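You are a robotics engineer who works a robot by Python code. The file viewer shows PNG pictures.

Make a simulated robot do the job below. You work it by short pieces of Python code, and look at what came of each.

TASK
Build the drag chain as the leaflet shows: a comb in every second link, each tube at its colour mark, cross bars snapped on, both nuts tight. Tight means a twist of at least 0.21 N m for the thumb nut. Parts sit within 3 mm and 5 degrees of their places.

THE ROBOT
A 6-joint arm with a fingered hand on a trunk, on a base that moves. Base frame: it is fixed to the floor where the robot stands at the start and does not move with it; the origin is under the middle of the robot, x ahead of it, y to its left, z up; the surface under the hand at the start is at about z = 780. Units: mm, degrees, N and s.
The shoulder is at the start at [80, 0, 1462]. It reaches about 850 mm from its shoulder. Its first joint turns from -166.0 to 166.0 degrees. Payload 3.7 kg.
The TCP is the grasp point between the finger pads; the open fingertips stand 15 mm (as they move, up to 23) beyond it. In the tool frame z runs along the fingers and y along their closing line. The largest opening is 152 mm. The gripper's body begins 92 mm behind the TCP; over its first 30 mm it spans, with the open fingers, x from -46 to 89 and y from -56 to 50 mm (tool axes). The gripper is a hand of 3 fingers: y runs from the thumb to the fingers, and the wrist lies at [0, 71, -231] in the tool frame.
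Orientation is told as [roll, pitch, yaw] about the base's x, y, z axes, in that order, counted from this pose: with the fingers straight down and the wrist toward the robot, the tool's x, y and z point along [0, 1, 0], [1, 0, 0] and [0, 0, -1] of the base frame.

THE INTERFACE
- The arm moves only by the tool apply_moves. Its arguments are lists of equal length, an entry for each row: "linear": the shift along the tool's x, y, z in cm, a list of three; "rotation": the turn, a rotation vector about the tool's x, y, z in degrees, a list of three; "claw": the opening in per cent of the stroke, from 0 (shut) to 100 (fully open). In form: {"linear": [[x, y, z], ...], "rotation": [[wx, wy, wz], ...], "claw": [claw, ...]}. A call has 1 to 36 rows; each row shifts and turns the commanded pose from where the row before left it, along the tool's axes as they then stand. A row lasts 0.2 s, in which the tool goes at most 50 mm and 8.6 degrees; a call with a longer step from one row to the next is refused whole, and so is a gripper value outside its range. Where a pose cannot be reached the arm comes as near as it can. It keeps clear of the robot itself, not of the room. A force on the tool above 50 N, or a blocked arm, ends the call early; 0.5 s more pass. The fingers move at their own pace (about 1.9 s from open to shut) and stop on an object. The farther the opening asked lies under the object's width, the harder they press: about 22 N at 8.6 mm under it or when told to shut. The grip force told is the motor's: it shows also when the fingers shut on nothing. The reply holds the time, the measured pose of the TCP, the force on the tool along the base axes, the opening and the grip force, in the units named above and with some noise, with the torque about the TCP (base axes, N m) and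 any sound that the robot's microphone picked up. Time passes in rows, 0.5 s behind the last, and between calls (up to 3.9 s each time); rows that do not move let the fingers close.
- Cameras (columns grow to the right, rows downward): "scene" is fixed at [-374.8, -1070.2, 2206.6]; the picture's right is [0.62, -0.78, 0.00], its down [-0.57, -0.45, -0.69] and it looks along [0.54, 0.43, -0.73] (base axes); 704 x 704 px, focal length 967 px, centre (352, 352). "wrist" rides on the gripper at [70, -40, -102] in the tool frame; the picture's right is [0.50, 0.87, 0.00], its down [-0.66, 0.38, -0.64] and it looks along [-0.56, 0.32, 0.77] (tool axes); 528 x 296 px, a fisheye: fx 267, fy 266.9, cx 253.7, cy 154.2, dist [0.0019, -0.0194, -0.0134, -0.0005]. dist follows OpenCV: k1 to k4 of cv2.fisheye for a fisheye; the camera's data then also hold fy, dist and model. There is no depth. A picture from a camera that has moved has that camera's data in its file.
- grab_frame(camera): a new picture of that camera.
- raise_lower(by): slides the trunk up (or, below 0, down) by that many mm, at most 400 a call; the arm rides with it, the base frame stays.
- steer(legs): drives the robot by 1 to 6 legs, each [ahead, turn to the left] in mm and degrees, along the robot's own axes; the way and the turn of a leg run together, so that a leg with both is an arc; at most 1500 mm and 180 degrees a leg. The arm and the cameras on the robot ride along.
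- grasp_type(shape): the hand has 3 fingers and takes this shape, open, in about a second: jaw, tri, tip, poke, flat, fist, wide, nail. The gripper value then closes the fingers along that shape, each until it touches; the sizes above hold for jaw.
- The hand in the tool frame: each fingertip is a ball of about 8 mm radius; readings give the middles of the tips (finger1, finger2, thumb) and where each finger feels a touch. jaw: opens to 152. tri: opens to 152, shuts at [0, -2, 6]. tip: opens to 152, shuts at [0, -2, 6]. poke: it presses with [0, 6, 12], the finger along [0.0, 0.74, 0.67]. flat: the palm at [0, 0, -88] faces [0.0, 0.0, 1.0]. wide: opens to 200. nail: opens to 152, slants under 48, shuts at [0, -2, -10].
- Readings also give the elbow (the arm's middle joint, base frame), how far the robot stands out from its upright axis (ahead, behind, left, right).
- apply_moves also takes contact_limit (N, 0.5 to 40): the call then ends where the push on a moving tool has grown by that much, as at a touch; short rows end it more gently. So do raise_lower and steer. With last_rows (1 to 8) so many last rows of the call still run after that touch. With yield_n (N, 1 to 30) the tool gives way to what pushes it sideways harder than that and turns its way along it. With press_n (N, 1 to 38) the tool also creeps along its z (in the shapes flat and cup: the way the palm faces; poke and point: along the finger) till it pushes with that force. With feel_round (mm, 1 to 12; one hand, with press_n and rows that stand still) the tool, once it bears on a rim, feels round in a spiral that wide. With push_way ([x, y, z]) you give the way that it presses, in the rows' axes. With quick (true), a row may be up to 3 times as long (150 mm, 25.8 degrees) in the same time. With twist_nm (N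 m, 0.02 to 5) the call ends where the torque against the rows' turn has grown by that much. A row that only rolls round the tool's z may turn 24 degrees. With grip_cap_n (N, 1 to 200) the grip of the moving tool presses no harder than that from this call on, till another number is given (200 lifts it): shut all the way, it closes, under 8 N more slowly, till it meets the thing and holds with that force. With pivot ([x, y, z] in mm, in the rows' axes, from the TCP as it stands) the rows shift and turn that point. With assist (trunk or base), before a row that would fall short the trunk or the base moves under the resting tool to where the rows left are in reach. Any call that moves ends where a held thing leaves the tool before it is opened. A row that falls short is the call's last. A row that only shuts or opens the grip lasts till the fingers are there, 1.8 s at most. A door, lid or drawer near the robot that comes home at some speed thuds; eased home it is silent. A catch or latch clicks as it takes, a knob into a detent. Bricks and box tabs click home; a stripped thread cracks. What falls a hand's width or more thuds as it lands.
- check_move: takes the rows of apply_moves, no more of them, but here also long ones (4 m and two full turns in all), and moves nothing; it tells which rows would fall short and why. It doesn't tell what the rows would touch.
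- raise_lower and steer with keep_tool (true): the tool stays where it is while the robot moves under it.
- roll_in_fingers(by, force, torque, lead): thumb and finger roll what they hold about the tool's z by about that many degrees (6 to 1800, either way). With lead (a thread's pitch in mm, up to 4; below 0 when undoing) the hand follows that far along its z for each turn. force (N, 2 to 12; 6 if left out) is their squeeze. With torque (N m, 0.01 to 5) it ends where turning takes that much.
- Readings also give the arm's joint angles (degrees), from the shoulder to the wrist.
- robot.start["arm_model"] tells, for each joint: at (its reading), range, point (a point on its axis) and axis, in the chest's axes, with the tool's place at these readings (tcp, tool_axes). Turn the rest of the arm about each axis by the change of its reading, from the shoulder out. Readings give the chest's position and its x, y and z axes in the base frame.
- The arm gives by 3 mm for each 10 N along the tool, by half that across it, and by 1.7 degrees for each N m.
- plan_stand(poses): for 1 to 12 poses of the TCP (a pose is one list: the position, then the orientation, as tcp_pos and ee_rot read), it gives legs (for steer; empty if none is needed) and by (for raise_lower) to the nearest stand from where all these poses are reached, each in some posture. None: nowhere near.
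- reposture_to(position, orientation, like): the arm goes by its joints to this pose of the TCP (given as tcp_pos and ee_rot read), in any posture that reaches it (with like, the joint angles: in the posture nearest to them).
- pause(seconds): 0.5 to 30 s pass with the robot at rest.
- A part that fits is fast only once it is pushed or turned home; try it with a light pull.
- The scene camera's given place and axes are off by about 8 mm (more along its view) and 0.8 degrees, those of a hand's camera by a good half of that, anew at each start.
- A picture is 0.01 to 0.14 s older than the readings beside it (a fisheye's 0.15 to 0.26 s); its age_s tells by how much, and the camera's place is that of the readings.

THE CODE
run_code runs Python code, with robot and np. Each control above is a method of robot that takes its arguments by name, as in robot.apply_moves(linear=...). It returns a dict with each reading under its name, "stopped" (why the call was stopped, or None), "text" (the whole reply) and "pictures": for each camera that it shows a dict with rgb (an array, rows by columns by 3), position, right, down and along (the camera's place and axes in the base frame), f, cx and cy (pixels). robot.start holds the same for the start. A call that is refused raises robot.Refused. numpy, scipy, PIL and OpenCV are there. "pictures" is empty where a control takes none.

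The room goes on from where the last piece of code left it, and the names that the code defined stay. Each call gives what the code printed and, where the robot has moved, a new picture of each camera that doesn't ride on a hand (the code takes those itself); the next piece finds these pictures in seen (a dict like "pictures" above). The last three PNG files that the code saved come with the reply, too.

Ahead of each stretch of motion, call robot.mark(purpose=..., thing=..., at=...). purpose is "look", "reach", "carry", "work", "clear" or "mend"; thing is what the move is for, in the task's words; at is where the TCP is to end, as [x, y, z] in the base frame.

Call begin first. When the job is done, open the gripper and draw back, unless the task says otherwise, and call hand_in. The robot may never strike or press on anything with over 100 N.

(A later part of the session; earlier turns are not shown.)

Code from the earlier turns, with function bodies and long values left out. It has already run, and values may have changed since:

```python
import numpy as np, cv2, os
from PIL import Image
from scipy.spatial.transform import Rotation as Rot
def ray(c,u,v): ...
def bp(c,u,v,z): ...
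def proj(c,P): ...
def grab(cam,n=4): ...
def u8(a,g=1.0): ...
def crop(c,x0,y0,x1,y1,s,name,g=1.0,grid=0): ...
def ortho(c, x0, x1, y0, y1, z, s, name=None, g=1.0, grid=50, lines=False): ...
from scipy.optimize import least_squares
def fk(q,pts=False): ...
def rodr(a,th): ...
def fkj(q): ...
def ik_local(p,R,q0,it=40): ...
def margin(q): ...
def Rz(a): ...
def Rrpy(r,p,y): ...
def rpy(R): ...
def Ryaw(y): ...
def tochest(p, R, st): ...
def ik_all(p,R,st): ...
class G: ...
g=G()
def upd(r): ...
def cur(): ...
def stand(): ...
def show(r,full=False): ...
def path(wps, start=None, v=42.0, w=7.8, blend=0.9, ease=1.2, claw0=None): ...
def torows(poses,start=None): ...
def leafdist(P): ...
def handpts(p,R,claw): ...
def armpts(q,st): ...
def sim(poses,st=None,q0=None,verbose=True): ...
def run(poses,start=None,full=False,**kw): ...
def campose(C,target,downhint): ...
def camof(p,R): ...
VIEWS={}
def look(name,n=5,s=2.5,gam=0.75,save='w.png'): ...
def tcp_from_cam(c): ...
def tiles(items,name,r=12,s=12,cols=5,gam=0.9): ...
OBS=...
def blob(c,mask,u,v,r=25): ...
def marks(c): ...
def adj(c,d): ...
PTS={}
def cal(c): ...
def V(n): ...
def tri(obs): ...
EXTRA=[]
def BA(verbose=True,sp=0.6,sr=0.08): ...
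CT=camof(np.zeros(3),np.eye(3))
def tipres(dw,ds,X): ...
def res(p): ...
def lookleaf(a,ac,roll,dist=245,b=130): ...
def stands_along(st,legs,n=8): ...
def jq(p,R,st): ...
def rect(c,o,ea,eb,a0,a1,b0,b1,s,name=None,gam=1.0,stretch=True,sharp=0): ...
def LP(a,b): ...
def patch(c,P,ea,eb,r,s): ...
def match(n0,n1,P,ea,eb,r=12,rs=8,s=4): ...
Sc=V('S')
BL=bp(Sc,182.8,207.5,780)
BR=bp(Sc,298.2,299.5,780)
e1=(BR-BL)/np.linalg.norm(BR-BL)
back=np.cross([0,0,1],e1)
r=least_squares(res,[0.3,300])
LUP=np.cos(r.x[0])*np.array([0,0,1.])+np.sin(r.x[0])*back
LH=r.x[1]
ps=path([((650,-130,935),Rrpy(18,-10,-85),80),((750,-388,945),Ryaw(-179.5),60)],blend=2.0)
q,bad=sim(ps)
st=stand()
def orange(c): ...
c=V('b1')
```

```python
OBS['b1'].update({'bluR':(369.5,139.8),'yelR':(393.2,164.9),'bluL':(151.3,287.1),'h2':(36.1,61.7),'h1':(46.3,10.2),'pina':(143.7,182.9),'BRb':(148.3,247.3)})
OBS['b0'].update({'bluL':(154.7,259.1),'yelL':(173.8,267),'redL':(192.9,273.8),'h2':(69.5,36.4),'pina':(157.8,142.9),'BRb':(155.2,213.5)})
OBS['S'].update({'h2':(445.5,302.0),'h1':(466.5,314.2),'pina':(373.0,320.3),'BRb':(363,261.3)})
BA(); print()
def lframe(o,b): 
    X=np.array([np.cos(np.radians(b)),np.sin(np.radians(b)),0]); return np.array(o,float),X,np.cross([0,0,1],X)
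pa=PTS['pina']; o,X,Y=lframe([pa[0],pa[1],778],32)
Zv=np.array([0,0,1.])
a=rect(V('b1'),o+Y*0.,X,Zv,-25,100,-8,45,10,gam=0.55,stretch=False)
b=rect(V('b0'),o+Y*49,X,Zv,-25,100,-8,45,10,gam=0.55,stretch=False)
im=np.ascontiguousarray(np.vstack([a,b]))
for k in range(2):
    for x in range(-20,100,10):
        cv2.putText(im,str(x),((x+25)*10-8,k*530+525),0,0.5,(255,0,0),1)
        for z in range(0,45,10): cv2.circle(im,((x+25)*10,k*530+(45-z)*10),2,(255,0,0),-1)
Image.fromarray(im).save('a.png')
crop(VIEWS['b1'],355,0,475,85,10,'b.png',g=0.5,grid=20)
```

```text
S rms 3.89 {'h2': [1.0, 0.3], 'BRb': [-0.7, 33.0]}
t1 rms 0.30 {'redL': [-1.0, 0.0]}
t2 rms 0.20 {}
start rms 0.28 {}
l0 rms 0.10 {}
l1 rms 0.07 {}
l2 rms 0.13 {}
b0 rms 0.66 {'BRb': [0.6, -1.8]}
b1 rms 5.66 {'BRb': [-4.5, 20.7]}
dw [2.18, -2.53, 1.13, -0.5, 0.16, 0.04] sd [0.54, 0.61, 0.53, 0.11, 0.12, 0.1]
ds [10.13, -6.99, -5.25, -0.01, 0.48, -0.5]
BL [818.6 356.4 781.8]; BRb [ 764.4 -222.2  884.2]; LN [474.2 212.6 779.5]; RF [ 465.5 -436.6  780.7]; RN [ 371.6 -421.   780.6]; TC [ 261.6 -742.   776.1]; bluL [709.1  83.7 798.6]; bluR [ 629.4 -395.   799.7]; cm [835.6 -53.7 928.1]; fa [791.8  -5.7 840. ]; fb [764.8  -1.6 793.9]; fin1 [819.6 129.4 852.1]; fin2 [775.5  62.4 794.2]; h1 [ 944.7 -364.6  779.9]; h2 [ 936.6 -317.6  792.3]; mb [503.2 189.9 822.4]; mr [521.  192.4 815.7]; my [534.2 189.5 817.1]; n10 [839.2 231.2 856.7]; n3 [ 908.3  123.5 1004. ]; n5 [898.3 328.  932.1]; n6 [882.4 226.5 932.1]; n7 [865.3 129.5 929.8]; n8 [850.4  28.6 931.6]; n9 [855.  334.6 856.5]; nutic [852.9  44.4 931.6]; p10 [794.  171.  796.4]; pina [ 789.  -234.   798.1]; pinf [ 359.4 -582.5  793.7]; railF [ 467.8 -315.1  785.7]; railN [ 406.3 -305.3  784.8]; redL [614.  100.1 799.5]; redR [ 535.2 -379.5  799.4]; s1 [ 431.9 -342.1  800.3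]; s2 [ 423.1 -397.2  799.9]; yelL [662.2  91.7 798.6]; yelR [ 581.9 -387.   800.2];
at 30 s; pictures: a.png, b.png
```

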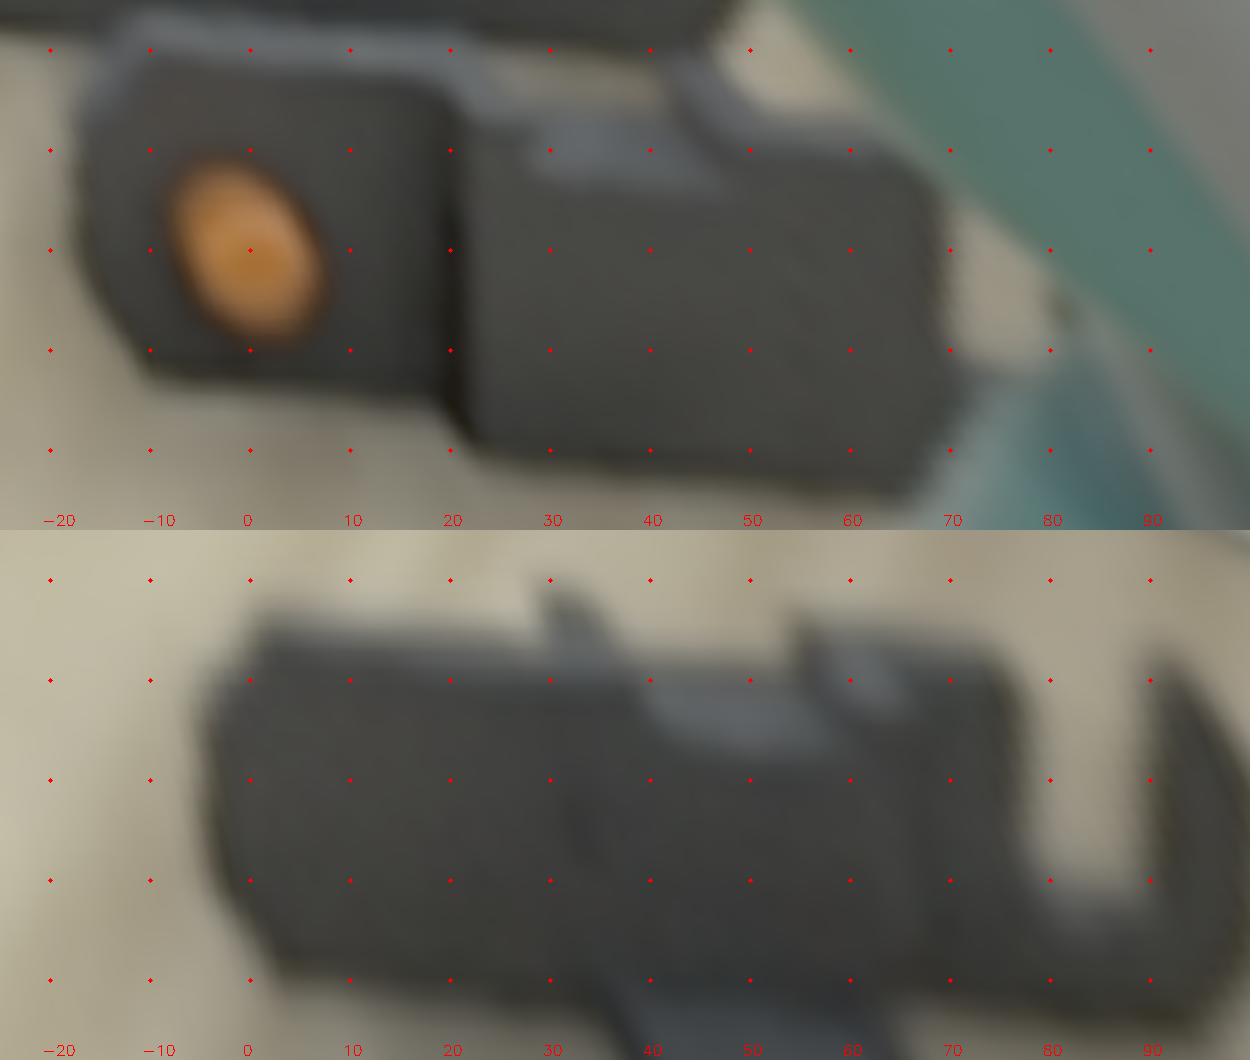

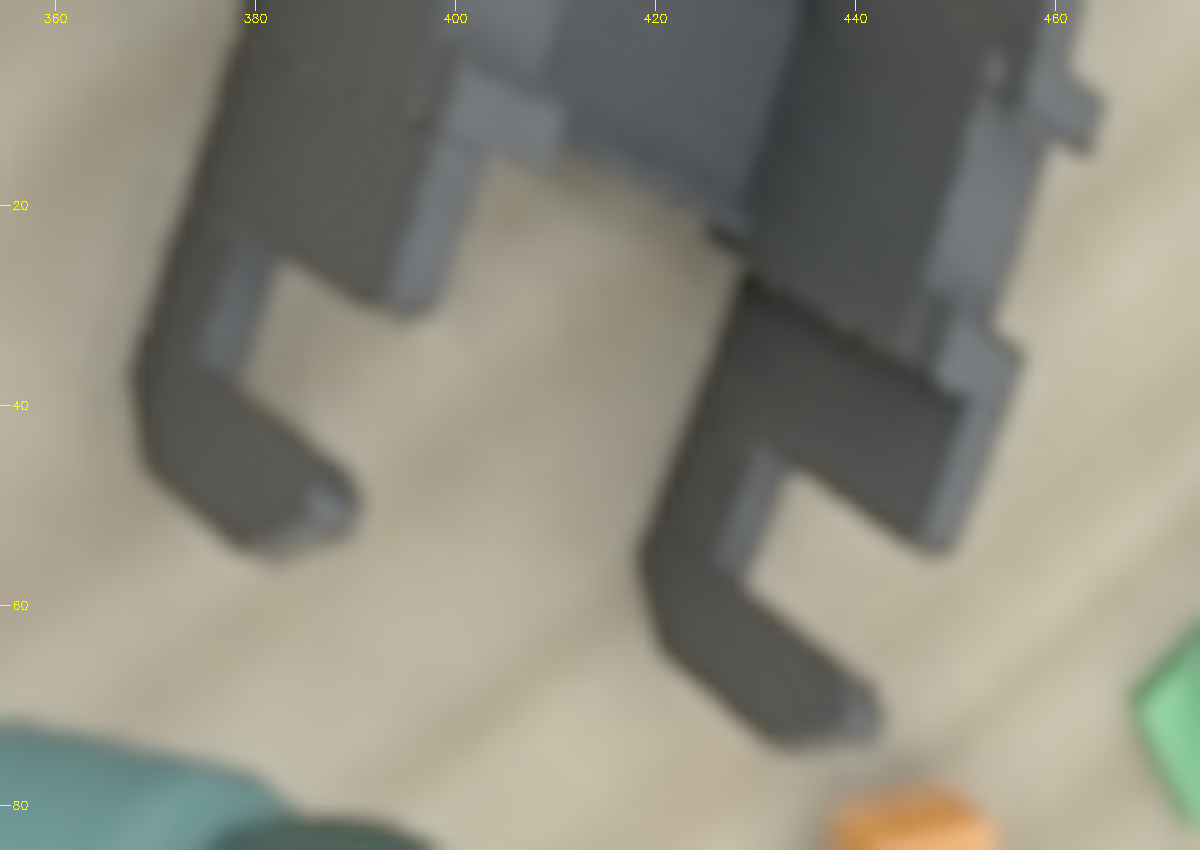

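```python
for n in ['b0','b1']: OBS[n]['BR']=OBS[n].pop('BRb')
del OBS['S']['BRb']; OBS['S']['BR']=(298.0,299.6)
BA(verbose=False); print(np.round(g.dw,2).tolist(),np.round(g.ds,2).tolist(),{k:PTS[k] for k in ['BR','h1','h2','pina','TC','RN','LN']})
from scipy.ndimage import map_coordinates
def prismY(poly,y0,y1):
    poly=np.array(poly,float); n=len(poly)
    return np.r_[np.c_[poly[:,0],np.full(n,y0),poly[:,1]],np.c_[poly[:,0],np.full(n,y1),poly[:,1]]]
def prismZ(poly,z0,z1):
    poly=np.array(poly,float); n=len(poly)
    return np.r_[np.c_[poly,np.full(n,z0)],np.c_[poly,np.full(n,z1)]]
def box(x0,x1,y0,y1,z0,z1): return prismY([(x0,z0),(x1,z0),(x1,z1),(x0,z1)],y0,y1)
def circ(x,z,r,n=12): return [(x+r*np.cos(t),z+r*np.sin(t)) for t in np.arange(n)*2*np.pi/n]
LD=dict(P=72.,H=34.,wi=20.,wc=24.,wk=24.6,wo=28.6,xa=21.,xb=51.,n0=27.5,n1=44.5,hn=30.,xe=16.,ch=7.,sw=6.3,sz=11.,xo=16.,rp=5.8,zp=17.,yp=28.,f0=24.,f1=48.,fh=4.,sc=1.5)
def hookparts(d,s,x0):
    P=d['P'];H=d['H'];sw=d['sw'];xo=d['xo'];ch=d['ch'];sc=d['sc'];y0,y1=s*d['wk'],s*d['wo']
    return [prismY([(x0,0),(P-sw,0),(P-sw,H-sc),(P-sw-sc,H),(x0,H)],y0,y1),box(P-sw,P+sw,y0,y1,0,d['sz']),
        prismY([(P+sw,0),(P+xo-ch,0),(P+xo,ch),(P+xo,H-ch),(P+max(xo-ch,sw+sc+.3),H),(P+sw+sc,H),(P+sw,H-sc)],y0,y1)]
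def link_model(d):
    H=d['H'];xe=d['xe'];ch=d['ch'];out=[]
    for s in (1,-1):
        out+=[prismY([(-xe+ch,0),(d['xa'],0),(d['xa'],H),(-xe+ch,H),(-xe,H-ch),(-xe,ch)],s*d['wi'],s*d['wc']),
          box(d['xa'],d['n0'],s*d['wi'],s*d['wo'],0,H),box(d['n0'],d['n1'],s*d['wi'],s*d['wo'],0,d['hn']),box(d['n1'],d['xb'],s*d['wi'],s*d['wo'],0,H),
          prismY(circ(0,d['zp'],d['rp']),s*d['wc'],s*d['yp'])]+hookparts(d,s,d['xb'])
    out.append(box(d['f0'],d['f1'],-d['wi'],d['wi'],0,d['fh']))
    return out
def planes(Vx):
    n=len(Vx)//2; c=Vx.mean(0); N=[]
    nb=np.cross(Vx[1]-Vx[0],Vx[2]-Vx[1]); A=[Vx[0],Vx[n]]; N=[nb,nb]
    for i in range(n): N.append(np.cross(Vx[(i+1)%n]-Vx[i],Vx[n+i]-Vx[i])); A.append(Vx[i])
    N=np.array(N);A=np.array(A); N/=np.linalg.norm(N,axis=1)[:,None]+1e-12; N*=np.sign(((A-c)*N).sum(1))[:,None]
    return N,(N*A).sum(1)
def cast(parts,o,D):
    T=np.full(len(D),np.inf); NN=np.zeros((len(D),3)); ID=np.full(len(D),-1)
    for k,Vx in enumerate(parts):
        N,b=planes(Vx); den=D@N.T; num=b-N@o
        with np.errstate(divide='ignore',invalid='ignore'): t=num/den
        ti=np.where(den<0,t,-np.inf); tn=ti.max(1); tf=np.where(den>0,t,np.inf).min(1)
        h=(tn<tf)&(tn>0)&(tn<T); T[h]=tn[h]; NN[h]=N[ti.argmax(1)[h]]; ID[h]=k
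    return T,NN,ID
def edgeidx(parts):
    E=[];o=0
    for Vx in parts:
        n=len(Vx)//2
        for i in range(n):
            E+=[(o+i,o+(i+1)%n),(o+n+i,o+n+(i+1)%n),(o+i,o+n+i)]
        o+=2*n
    return np.array(E)
def pose6(x): return np.array(x[:3],float),Rot.from_euler('xyz',x[3:6],degrees=True).as_matrix()
def fingermask(c,dil=3):
    if c.get('model')!='fisheye': 
        I=c['rgb']; m=(I[...,1]-I[...,0]>14)&(I[...,2]-I[...,0]>10); return cv2.dilate(m.astype(np.uint8),np.ones((5,5),np.uint8))>0
    I=cv2.GaussianBlur(c['rgb'].astype(np.float32),(0,0),0.8); m=(I[...,1]>I[...,0]*1.28+1)&(I[...,2]>I[...,0]*1.2)&(I[...,2]<I[...,1]*1.25)
    m=cv2.morphologyEx(m.astype(np.uint8),cv2.MORPH_OPEN,np.ones((3,3),np.uint8)); m=cv2.morphologyEx(m,cv2.MORPH_CLOSE,np.ones((17,17),np.uint8))
    m[130:,:92]=1; m[130:,405:]=1
    for v in range(170,296): m[v,:int(90+(v-170)*0.34)]=1; m[v,int(405-(v-170)*0.32):]=1
    return cv2.dilate(m,cv2.getStructuringElement(cv2.MORPH_ELLIPSE,(2*dil+1,2*dil+1)))>0
def samples(parts,pose,c,step=2.0,occ=None,mask=None):
    t,R=pose; Vx=np.vstack(parts); E=edgeidx(parts); o=R.T@(c['position']-t)
    px=np.linalg.norm(Vx.mean(0)-o)/c['f']
    L=np.linalg.norm(Vx[E[:,0]]-Vx[E[:,1]],axis=1); ne=np.maximum((L/(step*px)).astype(int),1)
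    ei=np.repeat(np.arange(len(E)),ne); tt=np.concatenate([(np.arange(k)+.5)/k for k in ne])
    A,B=Vx[E[ei,0]],Vx[E[ei,1]]; P=A+(B-A)*tt[:,None]; d=P-o; dist=np.linalg.norm(d,axis=1); d/=dist[:,None]
    nrm=np.cross(d,B-A); ln=np.linalg.norm(nrm,axis=1); nrm/=ln[:,None]+1e-9
    allp=parts+([(q-t)@R for q in occ] if occ else [])
    eps=0.12/dist[:,None]
    T1,N1,I1=cast(allp,o,d+nrm*eps); T2,N2,I2=cast(allp,o,d-nrm*eps)
    near=np.minimum(T1,T2); 
    with np.errstate(invalid='ignore'):
        vis=(np.abs(near-dist)<1.2)&(ln>1.2*px)&(((N1*N2).sum(1)<0.85)|~(np.abs(T1-T2)<2.5))
        sil=np.isinf(np.maximum(T1,T2))
    uv=proj(c,P@R.T+t); uv2=proj(c,(P+nrm*0.2)@R.T+t); tg=proj(c,(P+(B-A)/np.maximum(L[ei],1e-6)[:,None]*0.2)@R.T+t)-uv
    n2=np.c_[-tg[:,1],tg[:,0]]; n2/=np.linalg.norm(n2,axis=1)[:,None]+1e-12; n2*=np.sign(((uv2-uv)*n2).sum(1))[:,None]
    n2[np.isinf(T2)]*=-1   # for silhouettes the normal points out
    h,w=c['rgb'].shape[:2]; vis&=(uv[:,0]>3)&(uv[:,0]<w-4)&(uv[:,1]>3)&(uv[:,1]<h-4)
    if mask is not None:
        vis&=~mask[np.clip(uv[:,1].round().astype(int),0,h-1),np.clip(uv[:,0].round().astype(int),0,w-1)]
    return dict(a=E[ei,0][vis],b=E[ei,1][vis],t=tt[vis],uv=uv[vis],n=n2[vis],sil=sil[vis])
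def search(c,S,rng,pol=1,gmin=2.0):
    k=np.arange(-rng-1,rng+1.01,0.25); XY=S['uv'][:,None,:]+S['n'][:,None,:]*k[None,:,None]
    if 'spl' not in c:
        from scipy.ndimage import spline_filter
        c['spl']=[spline_filter(c['rgb'][...,j].astype(float)) for j in range(3)]
    I=np.stack([map_coordinates(c['spl'][j],[XY[...,1],XY[...,0]],order=3,prefilter=False,mode='nearest') for j in range(3)],-1)
    Gd=(I[:,4:]-I[:,:-4]); Gm=np.linalg.norm(Gd,axis=2)/np.sqrt(3); kk=k[2:-2]
    if pol: Gm=np.where(S['sil'][:,None]&(Gd.mean(2)*pol<0),Gm*0.2,Gm)
    pk=np.zeros_like(Gm,bool); pk[:,1:-1]=(Gm[:,1:-1]>=Gm[:,:-2])&(Gm[:,1:-1]>Gm[:,2:])
    sc=np.where(pk,np.sqrt(Gm)*np.exp(-0.5*(kk/(0.7*rng))**2),0); j=np.clip(sc.argmax(1),1,len(kk)-2); i=np.arange(len(j))
    a,b,d=Gm[i,j-1],Gm[i,j],Gm[i,j+1]; off=kk[j]+0.25*np.clip(0.5*(a-d)/np.minimum(a-2*b+d,-1e-9),-1,1)
    w=np.where((sc.max(1)>0)&(b>gmin),np.minimum(b/14,1),0)*np.where(S['sil'],1,0.6)
    S['q']=S['uv']+S['n']*off[:,None]; S['w']=w; return S
def eres(S,Vw,c):
    P=Vw[S['a']]*(1-S['t'][:,None])+Vw[S['b']]*S['t'][:,None]
    return ((proj(c,P)-S['q'])*S['n']).sum(1)*S['w']
def overlay(c,items,name=None,s=6,pad=14,gam=0.55,box_=None):
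    SS=[samples(p,po,c,step=1.2,occ=(it[0] if it else None)) for p,po,*it in items]; uv=np.vstack([S['uv'] for S in SS]); h,w=c['rgb'].shape[:2]
    x0,y0=np.maximum(uv.min(0)-pad,0).astype(int); x1,y1=np.minimum(uv.max(0)+pad,[w,h]).astype(int)
    if box_: x0,y0,x1,y1=box_
    im=np.ascontiguousarray(u8(cv2.resize(c['rgb'][y0:y1,x0:x1].astype(np.float32),None,fx=s,fy=s,interpolation=cv2.INTER_CUBIC),gam))
    for S,col in zip(SS,[(255,0,0),(0,255,0),(0,160,255),(255,255,0),(255,0,255)]*3):
        for u,v in S['uv']: cv2.circle(im,(int((u-x0+.5)*s),int((v-y0+.5)*s)),1,col,-1)
    if name: Image.fromarray(im).save(name)
    return im
def sheet(ims,name,W=1500):
    rows=[];row=[];w=0
    for im in ims:
        if w+im.shape[1]>W and row: rows.append(row);row=[];w=0
        row.append(im); w+=im.shape[1]+4
    rows.append(row); W=max(sum(i.shape[1]+4 for i in r) for r in rows); out=np.zeros((sum(max(i.shape[0] for i in r)+4 for r in rows),W,3),np.uint8); y=0
    for r in rows:
        x=0
        for im in r: out[y:y+im.shape[0],x:x+im.shape[1]]=im; x+=im.shape[1]+4
        y+=max(i.shape[0] for i in r)+4
    Image.fromarray(out).save(name)
def fitpose(parts,x0,cams,free=(0,1,5),rngs=(5,4,3,2,2,1.5),pol=1,occ=None,prior=None,verbose=True):
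    x=np.array(x0,float); free=list(free); Vx=np.vstack(parts); ms=[c['mask'] if 'mask' in c else fingermask(c) for c in cams]
    for rng in rngs:
        SS=[search(c,samples(parts,pose6(x),c,mask=m,occ=occ),rng,pol) for c,m in zip(cams,ms)]
        def f(y):
            z=x.copy(); z[free]=y; t,R=pose6(z); Vw=Vx@R.T+t
            r=[eres(S,Vw,c) for S,c in zip(SS,cams)]
            if prior is not None: r.append(((z-x0)/np.array(prior))[free])
            return np.concatenate(r)
        s=least_squares(f,x[free],loss='cauchy',f_scale=max(0.4,rng*0.25)); x[free]=s.x
    W=np.concatenate([S['w'] for S in SS]); e=s.fun[:len(W)][W>0]/W[W>0]
    if verbose: print('fit',np.round(x,2).tolist(),'n',len(e),'med %.2f'%np.median(np.abs(e)),'in %.2f'%(np.abs(e)<0.7).mean())
    return x
ZT=777.5
LK={'a':[775,-210,ZT,0,0,31],'b':[772,-426,ZT,0,0,89.5],'c':[688,-548,ZT,0,0,108],'d':[830,-585,ZT,0,0,-11],'e':[591,-688,ZT,0,0,155],'f':[354,-607,ZT,0,0,-2]}
LM=link_model(LD); Sc=V('S')
for k in LK: LK[k]=fitpose(LM,LK[k],[Sc],rngs=(4,3,2,2,1.5,1.5))
sheet([overlay(Sc,[(LM,pose6(LK[k]))],s=6,pad=5) for k in LK],'a.png')
sheet([overlay(V(n),[(LM,pose6(LK[k]))],s=5,pad=8) for n,k in [('b1','b'),('b1','a'),('b1','c'),('b0','b'),('start','f')]],'b.png')
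```

```text
[2.48, -2.38, 1.29, -0.46, 0.08, 0.01] [11.14, -9.75, -7.05, -0.1, 0.46, -0.49] {'BR': array([749. , -61.8, 781.8]), 'h1': array([ 936.3, -369.5,  789.4]), 'h2': array([ 939.1, -315.2,  788.5]), 'pina': array([ 789. , -234. ,  797.7]), 'TC': array([ 261.9, -742.5,  775.8]), 'RN': array([ 371.8, -421.1,  780.2]), 'LN': array([474.2, 212.6, 779.5])}
fit [778.95, -207.81, 777.5, 0.0, 0.0, 26.57] n 257 med 0.27 in 0.86
fit [774.59, -427.31, 777.5, 0.0, 0.0, 91.09] n 279 med 0.30 in 0.79
fit [689.99, -550.07, 777.5, 0.0, 0.0, 110.57] n 261 med 0.35 in 0.79
fit [832.66, -587.62, 777.5, 0.0, 0.0, -14.16] n 242 med 0.44 in 0.71
fit [592.27, -688.95, 777.5, 0.0, 0.0, 154.78] n 311 med 0.24 in 0.78
fit [352.96, -607.08, 777.5, 0.0, 0.0, -5.59] n 316 med 0.25 in 0.84
at 30 s; pictures: a.png, b.png
```

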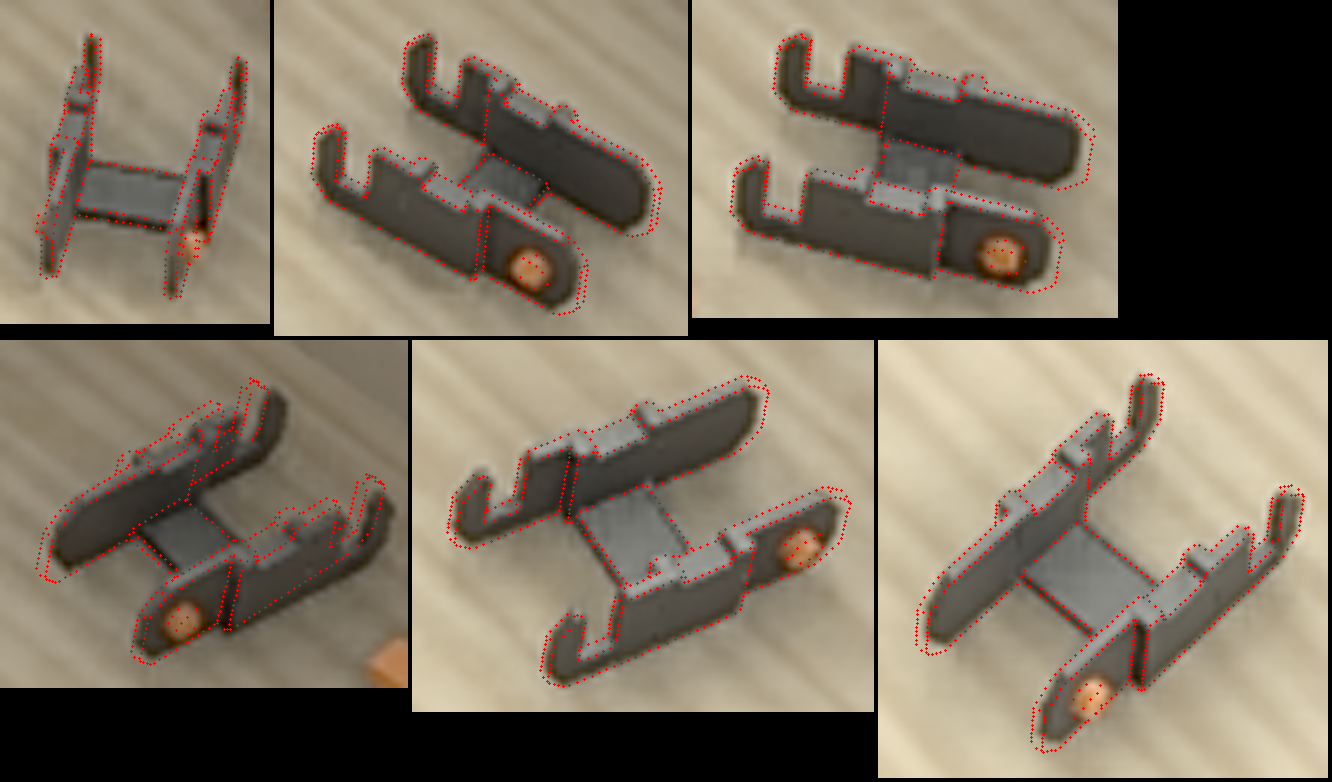

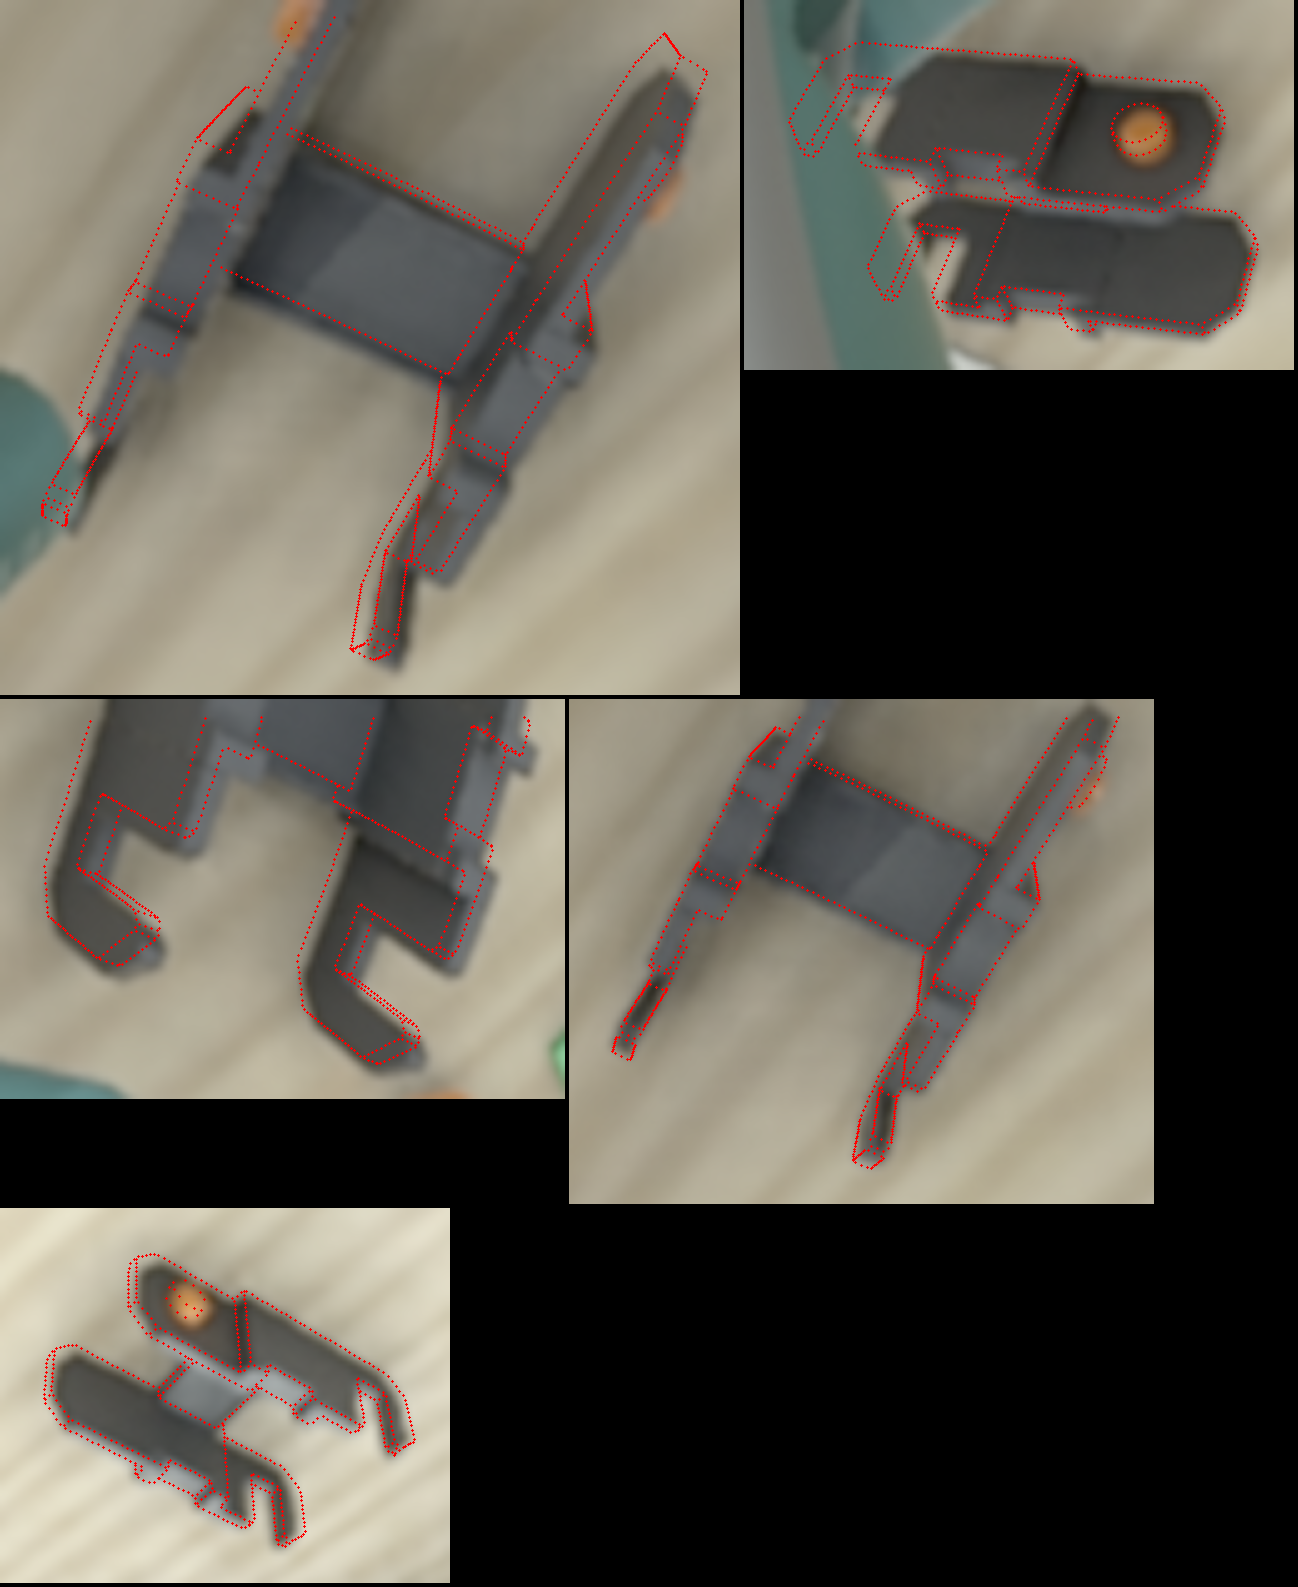

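```python
import time
def VV(n):
    c=VIEWS[n]
    if 'spl' not in c:
        from scipy.ndimage import spline_filter
        c['spl']=[spline_filter(c['rgb'][...,j].astype(float)) for j in range(3)]; c['mask']=fingermask(c)
    return adj(c,g.dw+g.dv.get(n,np.zeros(6))) if c.get('model')=='fisheye' else adj(c,g.ds)
LOBS=[('S',k) for k in LK]+[('b1','b'),('b1','a'),('b1','c'),('b0','b'),('b0','a'),('b0','c'),('start','f'),('start','e'),('t1','c'),('t1','a'),('t1','f')]
LK['d']=fitpose(LM,[832,-588,ZT,0,0,-19],[Sc],rngs=(3,2,2,1.5))
def BA2(rngs,dk,sp=0.9,sr=0.1):
    global ZT,LM
    names=sorted({k for o in OBS.values() for k in o if sum(k in oo for oo in OBS.values())>=2}); vs=[n for n in OBS if VIEWS[n].get('model')=='fisheye']; lk=list(LK)
    for k in names:
        if k not in PTS: PTS[k]=tri([(VV(n),o[k]) for n,o in OBS.items() if k in o])
    for rng in rngs:
        SS=[]
        for n,k in LOBS:
            c=VV(n); S=search(c,samples(LM,pose6(LK[k]),c,mask=c['mask'],step=2.5),rng)
            S['sp']=S['sil'].astype(float); SS.append(S)
        sizes=[6,6,6*len(vs),3*len(names),3*len(lk),1,len(dk),2]; cs=np.cumsum(sizes)[:-1]; D0=np.array([LD[k] for k in dk])
        def f(x):
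            dw,ds,dv,X,L,z,D,bias=np.split(x,cs); dv=dv.reshape(-1,6); X=dict(zip(names,X.reshape(-1,3))); L=L.reshape(-1,3)
            r=[dw/np.array([3,3,3,.35,.35,.35]),ds/np.array([6,6,12,.6,.6,.6]),(dv/np.array([sp]*3+[sr]*3)).ravel(),(D-D0)/1.5,bias/0.3]
            C={n:(adj(VIEWS[n],dw+dv[vs.index(n)]) if n in vs else adj(VIEWS[n],ds)) for n in OBS}
            for n,o in OBS.items():
                ks=[k for k in o if k in X]
                if ks: r.append((proj(C[n],np.array([X[k] for k in ks]))-np.array([o[k] for k in ks])).ravel()/0.4)
            for fn in EXTRA: r.append(np.atleast_1d(fn(dw,ds,X)))
            d=dict(LD); d.update(zip(dk,D)); Vx=np.vstack(link_model(d))
            for (n,k),S in zip(LOBS,SS):
                l=L[lk.index(k)]; r.append((eres(S,Vx@Rz(l[2]).T+[l[0],l[1],z[0]],C[n])-bias[int(n=='S')]*S['sp']*S['w'])/0.7)
            return np.concatenate(r)
        x0=np.r_[g.dw,g.ds,np.ravel([g.dv.get(n,np.zeros(6)) for n in vs]),np.ravel([PTS[k] for k in names]),np.ravel([np.array(LK[k])[[0,1,5]] for k in lk]),ZT,D0,0,0]
        s=least_squares(f,x0,loss='soft_l1',f_scale=1.0,max_nfev=6,x_scale='jac')
        g.dw,g.ds,dv,X,L,z,D,bias=np.split(s.x,cs); g.dv.update(zip(vs,dv.reshape(-1,6))); PTS.update(zip(names,X.reshape(-1,3))); ZT=float(z[0]); LD.update(zip(dk,D)); LM=link_model(LD)
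        for k,l in zip(lk,L.reshape(-1,3)): LK[k]=np.array([l[0],l[1],ZT,0,0,l[2]])
    sd=np.sqrt(np.diag(np.linalg.inv(s.jac.T@s.jac)))
    print('dw',np.round(g.dw,2).tolist(),'sd',np.round(sd[:6],2).tolist(),'ds',np.round(g.ds,2).tolist(),'ZT %.1f'%ZT,'bias',np.round(bias,2).tolist())
    print({k:round(float(v),1) for k,v in LD.items()}); print({n:np.round(v,2).tolist() for n,v in g.dv.items()})
LD.update(H=32.5,hn=28.5,xe=14.5,xo=15,zp=16.2); LM=link_model(LD)
DK=[k for k in LD if k not in('sc',)]
t0=time.time(); BA2((4,3,2),DK); print(time.time()-t0)
sheet([overlay(VV('S'),[(LM,pose6(LK[k]))],s=6,pad=5) for k in LK],'a.png')
sheet([overlay(VV(n),[(LM,pose6(LK[k]))],s=5,pad=8) for n,k in [('b1','b'),('b1','a'),('b1','c'),('b0','b'),('start','f')]],'b.png')
```

```text
fit [833.67, -587.75, 777.5, 0.0, 0.0, -19.44] n 278 med 0.25 in 0.88
dw [2.34, -2.72, 0.71, -0.56, 0.09, -0.02] sd [0.53, 0.67, 0.69, 0.08, 0.12, 0.09] ds [7.45, -7.26, -4.87, -0.03, 0.56, -0.56] ZT 777.9 bias [0.47, 0.22]
{'P': 69.9, 'H': 35.5, 'wi': 19.9, 'wc': 23.8, 'wk': 24.7, 'wo': 28.9, 'xa': 20.1, 'xb': 50.2, 'n0': 25.9, 'n1': 43.4, 'hn': 30.7, 'xe': 14.6, 'ch': 7.5, 'sw': 5.6, 'sz': 12.3, 'xo': 15.9, 'rp': 5.5, 'zp': 18.0, 'yp': 27.8, 'f0': 21.6, 'f1': 48.3, 'fh': 4.6, 'sc': 1.5}
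{'t1': [-0.04, -0.94, -2.09, 0.01, -0.96, 0.84], 't2': [-0.6, 0.41, -0.43, -0.1, -0.02, -0.09], 'start': [0.7, -0.24, -0.51, 0.09, -0.08, 0.03], 'l0': [-0.03, -0.24, 0.19, 0.07, -0.01, -0.06], 'l1': [-0.34, 0.53, 0.07, -0.06, -0.02, 0.05], 'l2': [-0.28, -0.19, -0.23, -0.05, -0.07, 0.05], 'b0': [-0.56, 0.02, 1.69, 0.04, 0.69, -0.39], 'b1': [-0.04, -1.69, -0.89, -0.16, 0.14, 0.01]}
9.752080917358398
at 30 s; pictures: a.png, b.png
```

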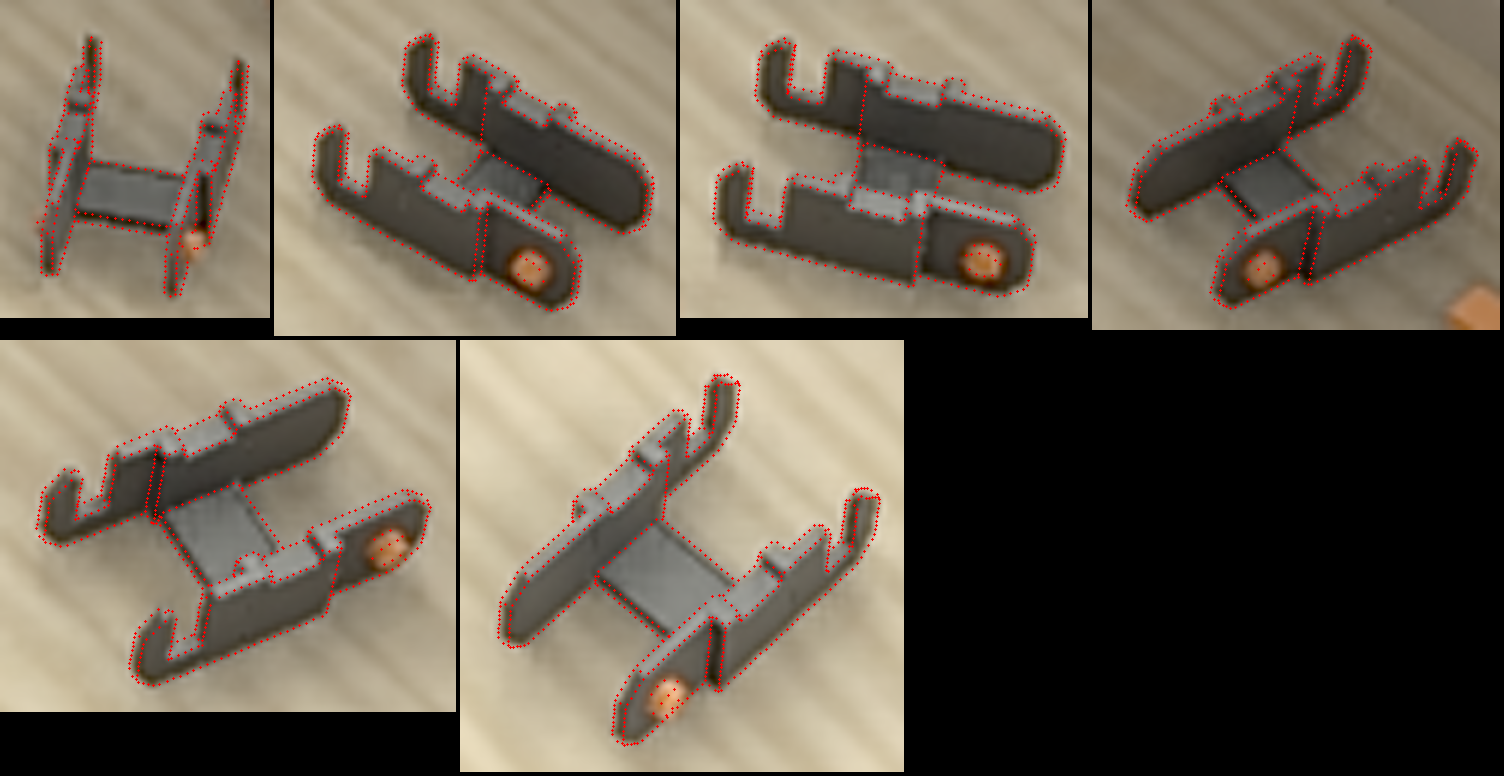

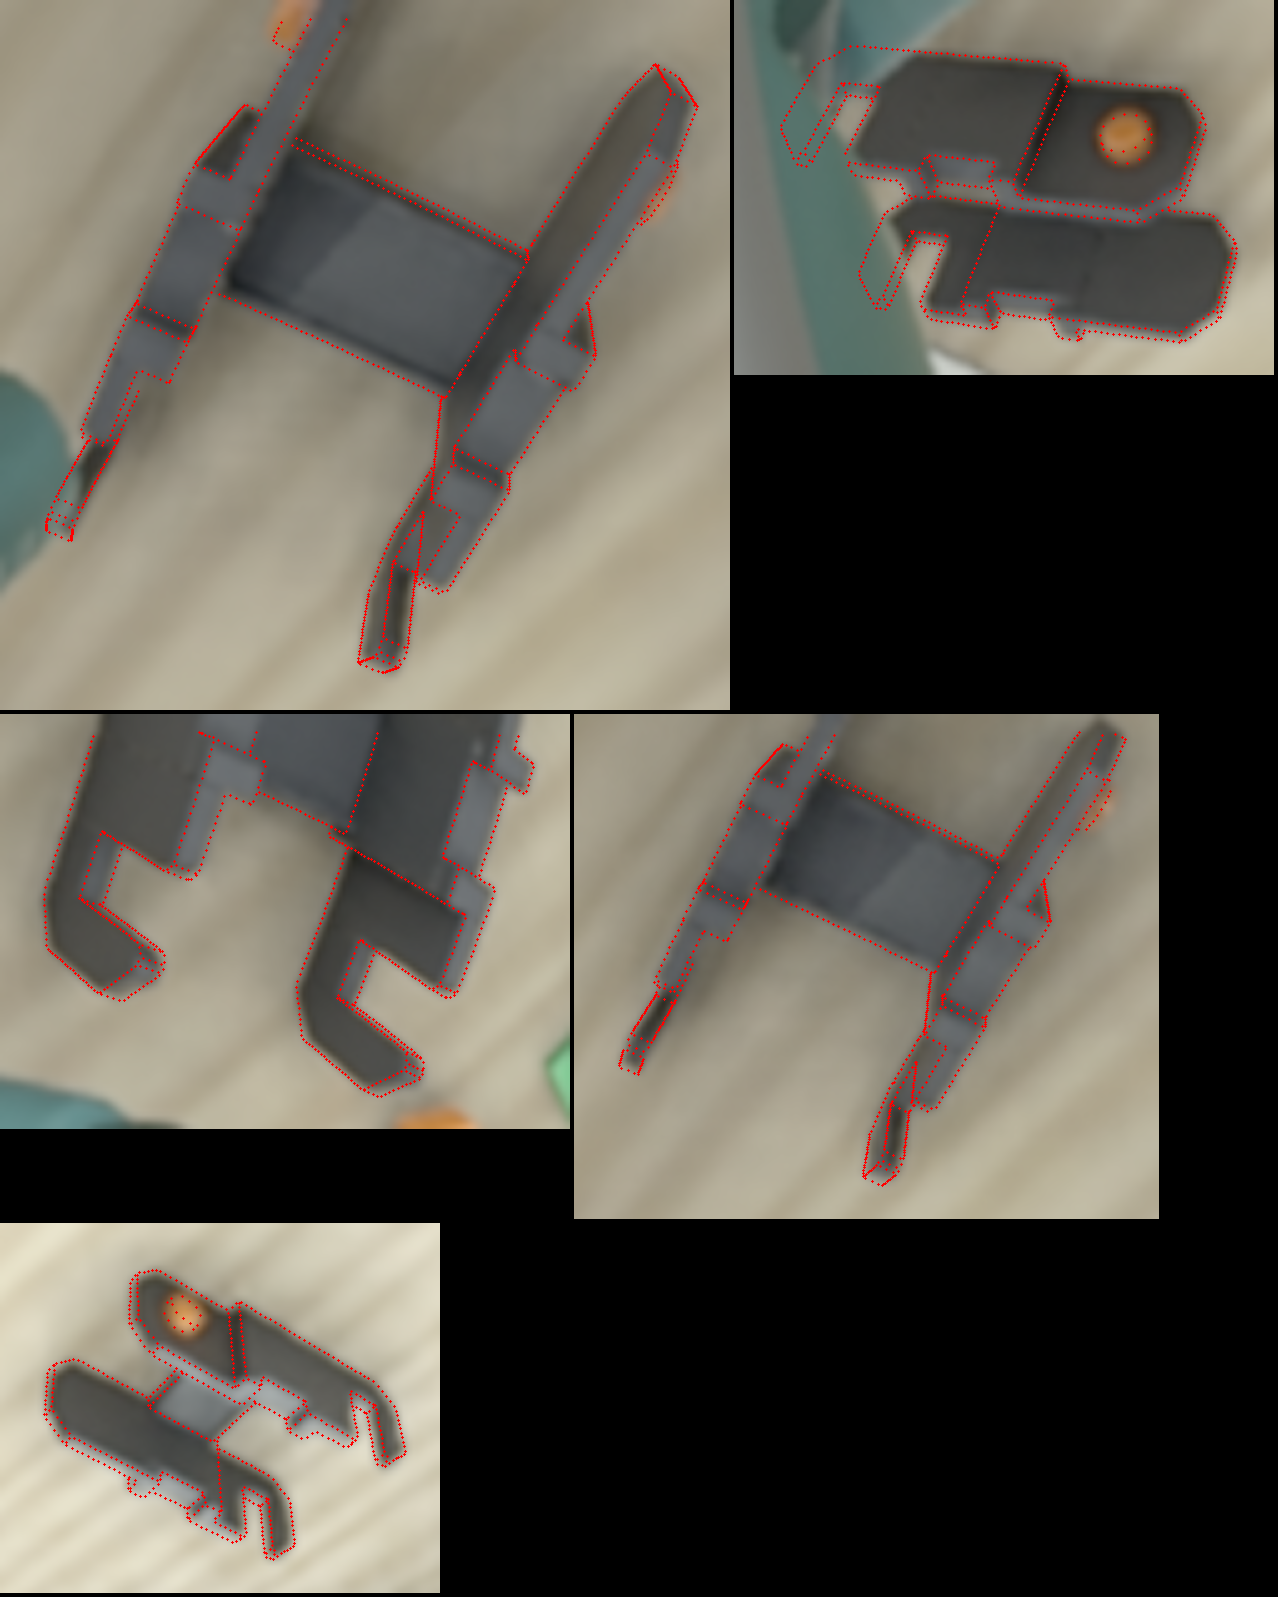

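```python
LOBS=[('S',k) for k in LK]+[('b1','b'),('b1','a'),('b1','c'),('b0','b'),('start','f'),('start','e')]
g.dv={}; BA2((2,1.5),DK,sr=0.07)
ct=cal(CT)
def onplane(c,u,v,n,d):
    r=ray(c,u,v); return c['position']+r*(d-c['position']@n)/(r@n)
for nm,(u,v),off in [('hub mid',(60.5,143.5),11),('hub tip open',(79.5,81),9),('hub tip 60',(127.5,103.5),9),('tip open',(92.9,69.6),0),('tip60',(146,93),0)]:
    print(nm,onplane(ct,u,v,np.array([1.,0,0]),off))
print({k:np.round(v,1).tolist() for k,v in LK.items()})
```

```text
dw [2.37, -2.86, 0.43, -0.54, 0.1, -0.02] sd [0.6, 0.76, 0.73, 0.1, 0.1, 0.09] ds [7.41, -7.3, -4.82, -0.03, 0.56, -0.56] ZT 778.0 bias [0.01, 0.01]
{'P': 70.0, 'H': 35.4, 'wi': 20.0, 'wc': 23.8, 'wk': 24.8, 'wo': 28.8, 'xa': 20.5, 'xb': 50.3, 'n0': 25.7, 'n1': 43.6, 'hn': 30.6, 'xe': 14.4, 'ch': 7.7, 'sw': 5.6, 'sz': 12.3, 'xo': 16.0, 'rp': 5.5, 'zp': 17.8, 'yp': 27.6, 'f0': 21.7, 'f1': 48.3, 'fh': 4.5, 'sc': 1.5}
{'t1': [-2.97, -1.73, -0.91, 0.02, -0.14, 0.18], 't2': [-0.5, 1.16, -0.27, -0.08, -0.03, -0.03], 'start': [0.04, -0.17, -0.45, 0.02, 0.0, 0.01], 'l0': [-0.01, -0.43, 0.27, 0.05, -0.0, -0.03], 'l1': [-0.3, 0.99, -0.04, -0.08, -0.03, 0.03], 'l2': [-0.52, 0.08, -0.1, -0.02, -0.06, 0.01], 'b0': [0.96, 0.55, 1.69, -0.07, 0.19, 0.06], 'b1': [0.03, -0.34, -0.5, 0.07, 0.01, -0.03]}
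hub mid [ 11.  -67.9 -50.4]
hub tip open [  9.  -80.4 -16.8]
hub tip 60 [  9.  -57.4 -17.6]
tip open [  0.  -85.9   7.6]
tip60 [  0.  -55.6   7.3]
{'a': [777.4, -208.1, 778.0, 0.0, 0.0, 26.2], 'b': [773.3, -425.8, 778.0, 0.0, 0.0, 91.5], 'c': [688.0, -547.6, 778.0, 0.0, 0.0, 110.9], 'd': [833.7, -587.4, 778.0, 0.0, 0.0, -19.9], 'e': [589.8, -688.1, 778.0, 0.0, 0.0, 154.2], 'f': [353.3, -606.7, 778.0, 0.0, 0.0, -6.1]}
at 30 s; pictures: none, as the robot has not moved
```

```python
def L2W(x,P): t,R=pose6(x); return t+R@np.array(P,float)
def clawr(r): return (r-8.2)/0.762
x=LK['b']; pg=L2W(x,[40,28.5,24]); Rg=Ryaw(x[5]+90); print(pg,rpy(Rg))
ps=path([(pg+[0,0,38],Rg,26),(pg,Rg,26)],v=16,blend=0.6); q,bad=sim(ps)
robot.mark(purpose='reach',thing='first link',at=pg.tolist())
run(ps); c=look('b2')
x2=fitpose(LM,x,[VV('b2')]); overlay(VV('b2'),[(LM,pose6(x2))],'a.png',s=5)
print(tcp_from_cam(c)[0])
```

```text
[ 743.8 -386.5  802. ] [   0.     0.  -178.5]
rows 7 margin 16 maxdq 6 leaflet 267 armlow 1021 end [-24.0, 34.0, 41.0, 22.0, -40.0, 146.0]  
STOP: None time_s 31.4 | tcp_pos [743.9, -388.2, 802.1] | ee_rot [0.0, 0.1, -178.8] | force [0.0, 0.3, 0.2] | ft_torque [-0.01, 0.0, 0.01] | opening 36.6 | grasp_force 0.0 | fingertips [[20.8, 10.7, 4.9], [-19.0, 11.0, 3.9], [-0.5, -24.4, 5.4]] | joint angles [-24.0, 34.7, 0.0, 40.5, 21.6, -39.1, 146.2] | chest position [177.9, -172.7, 1394.3]
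   > joints allow a turn about the tool's z of: [10.0, -20.0]
fit [773.85, -425.35, 778.0, 0.0, 0.0, 91.28] n 533 med 0.50 in 0.62
[ 745.  -388.6  801.7]
at 31 s; pictures: scene, w.png, a.png
```

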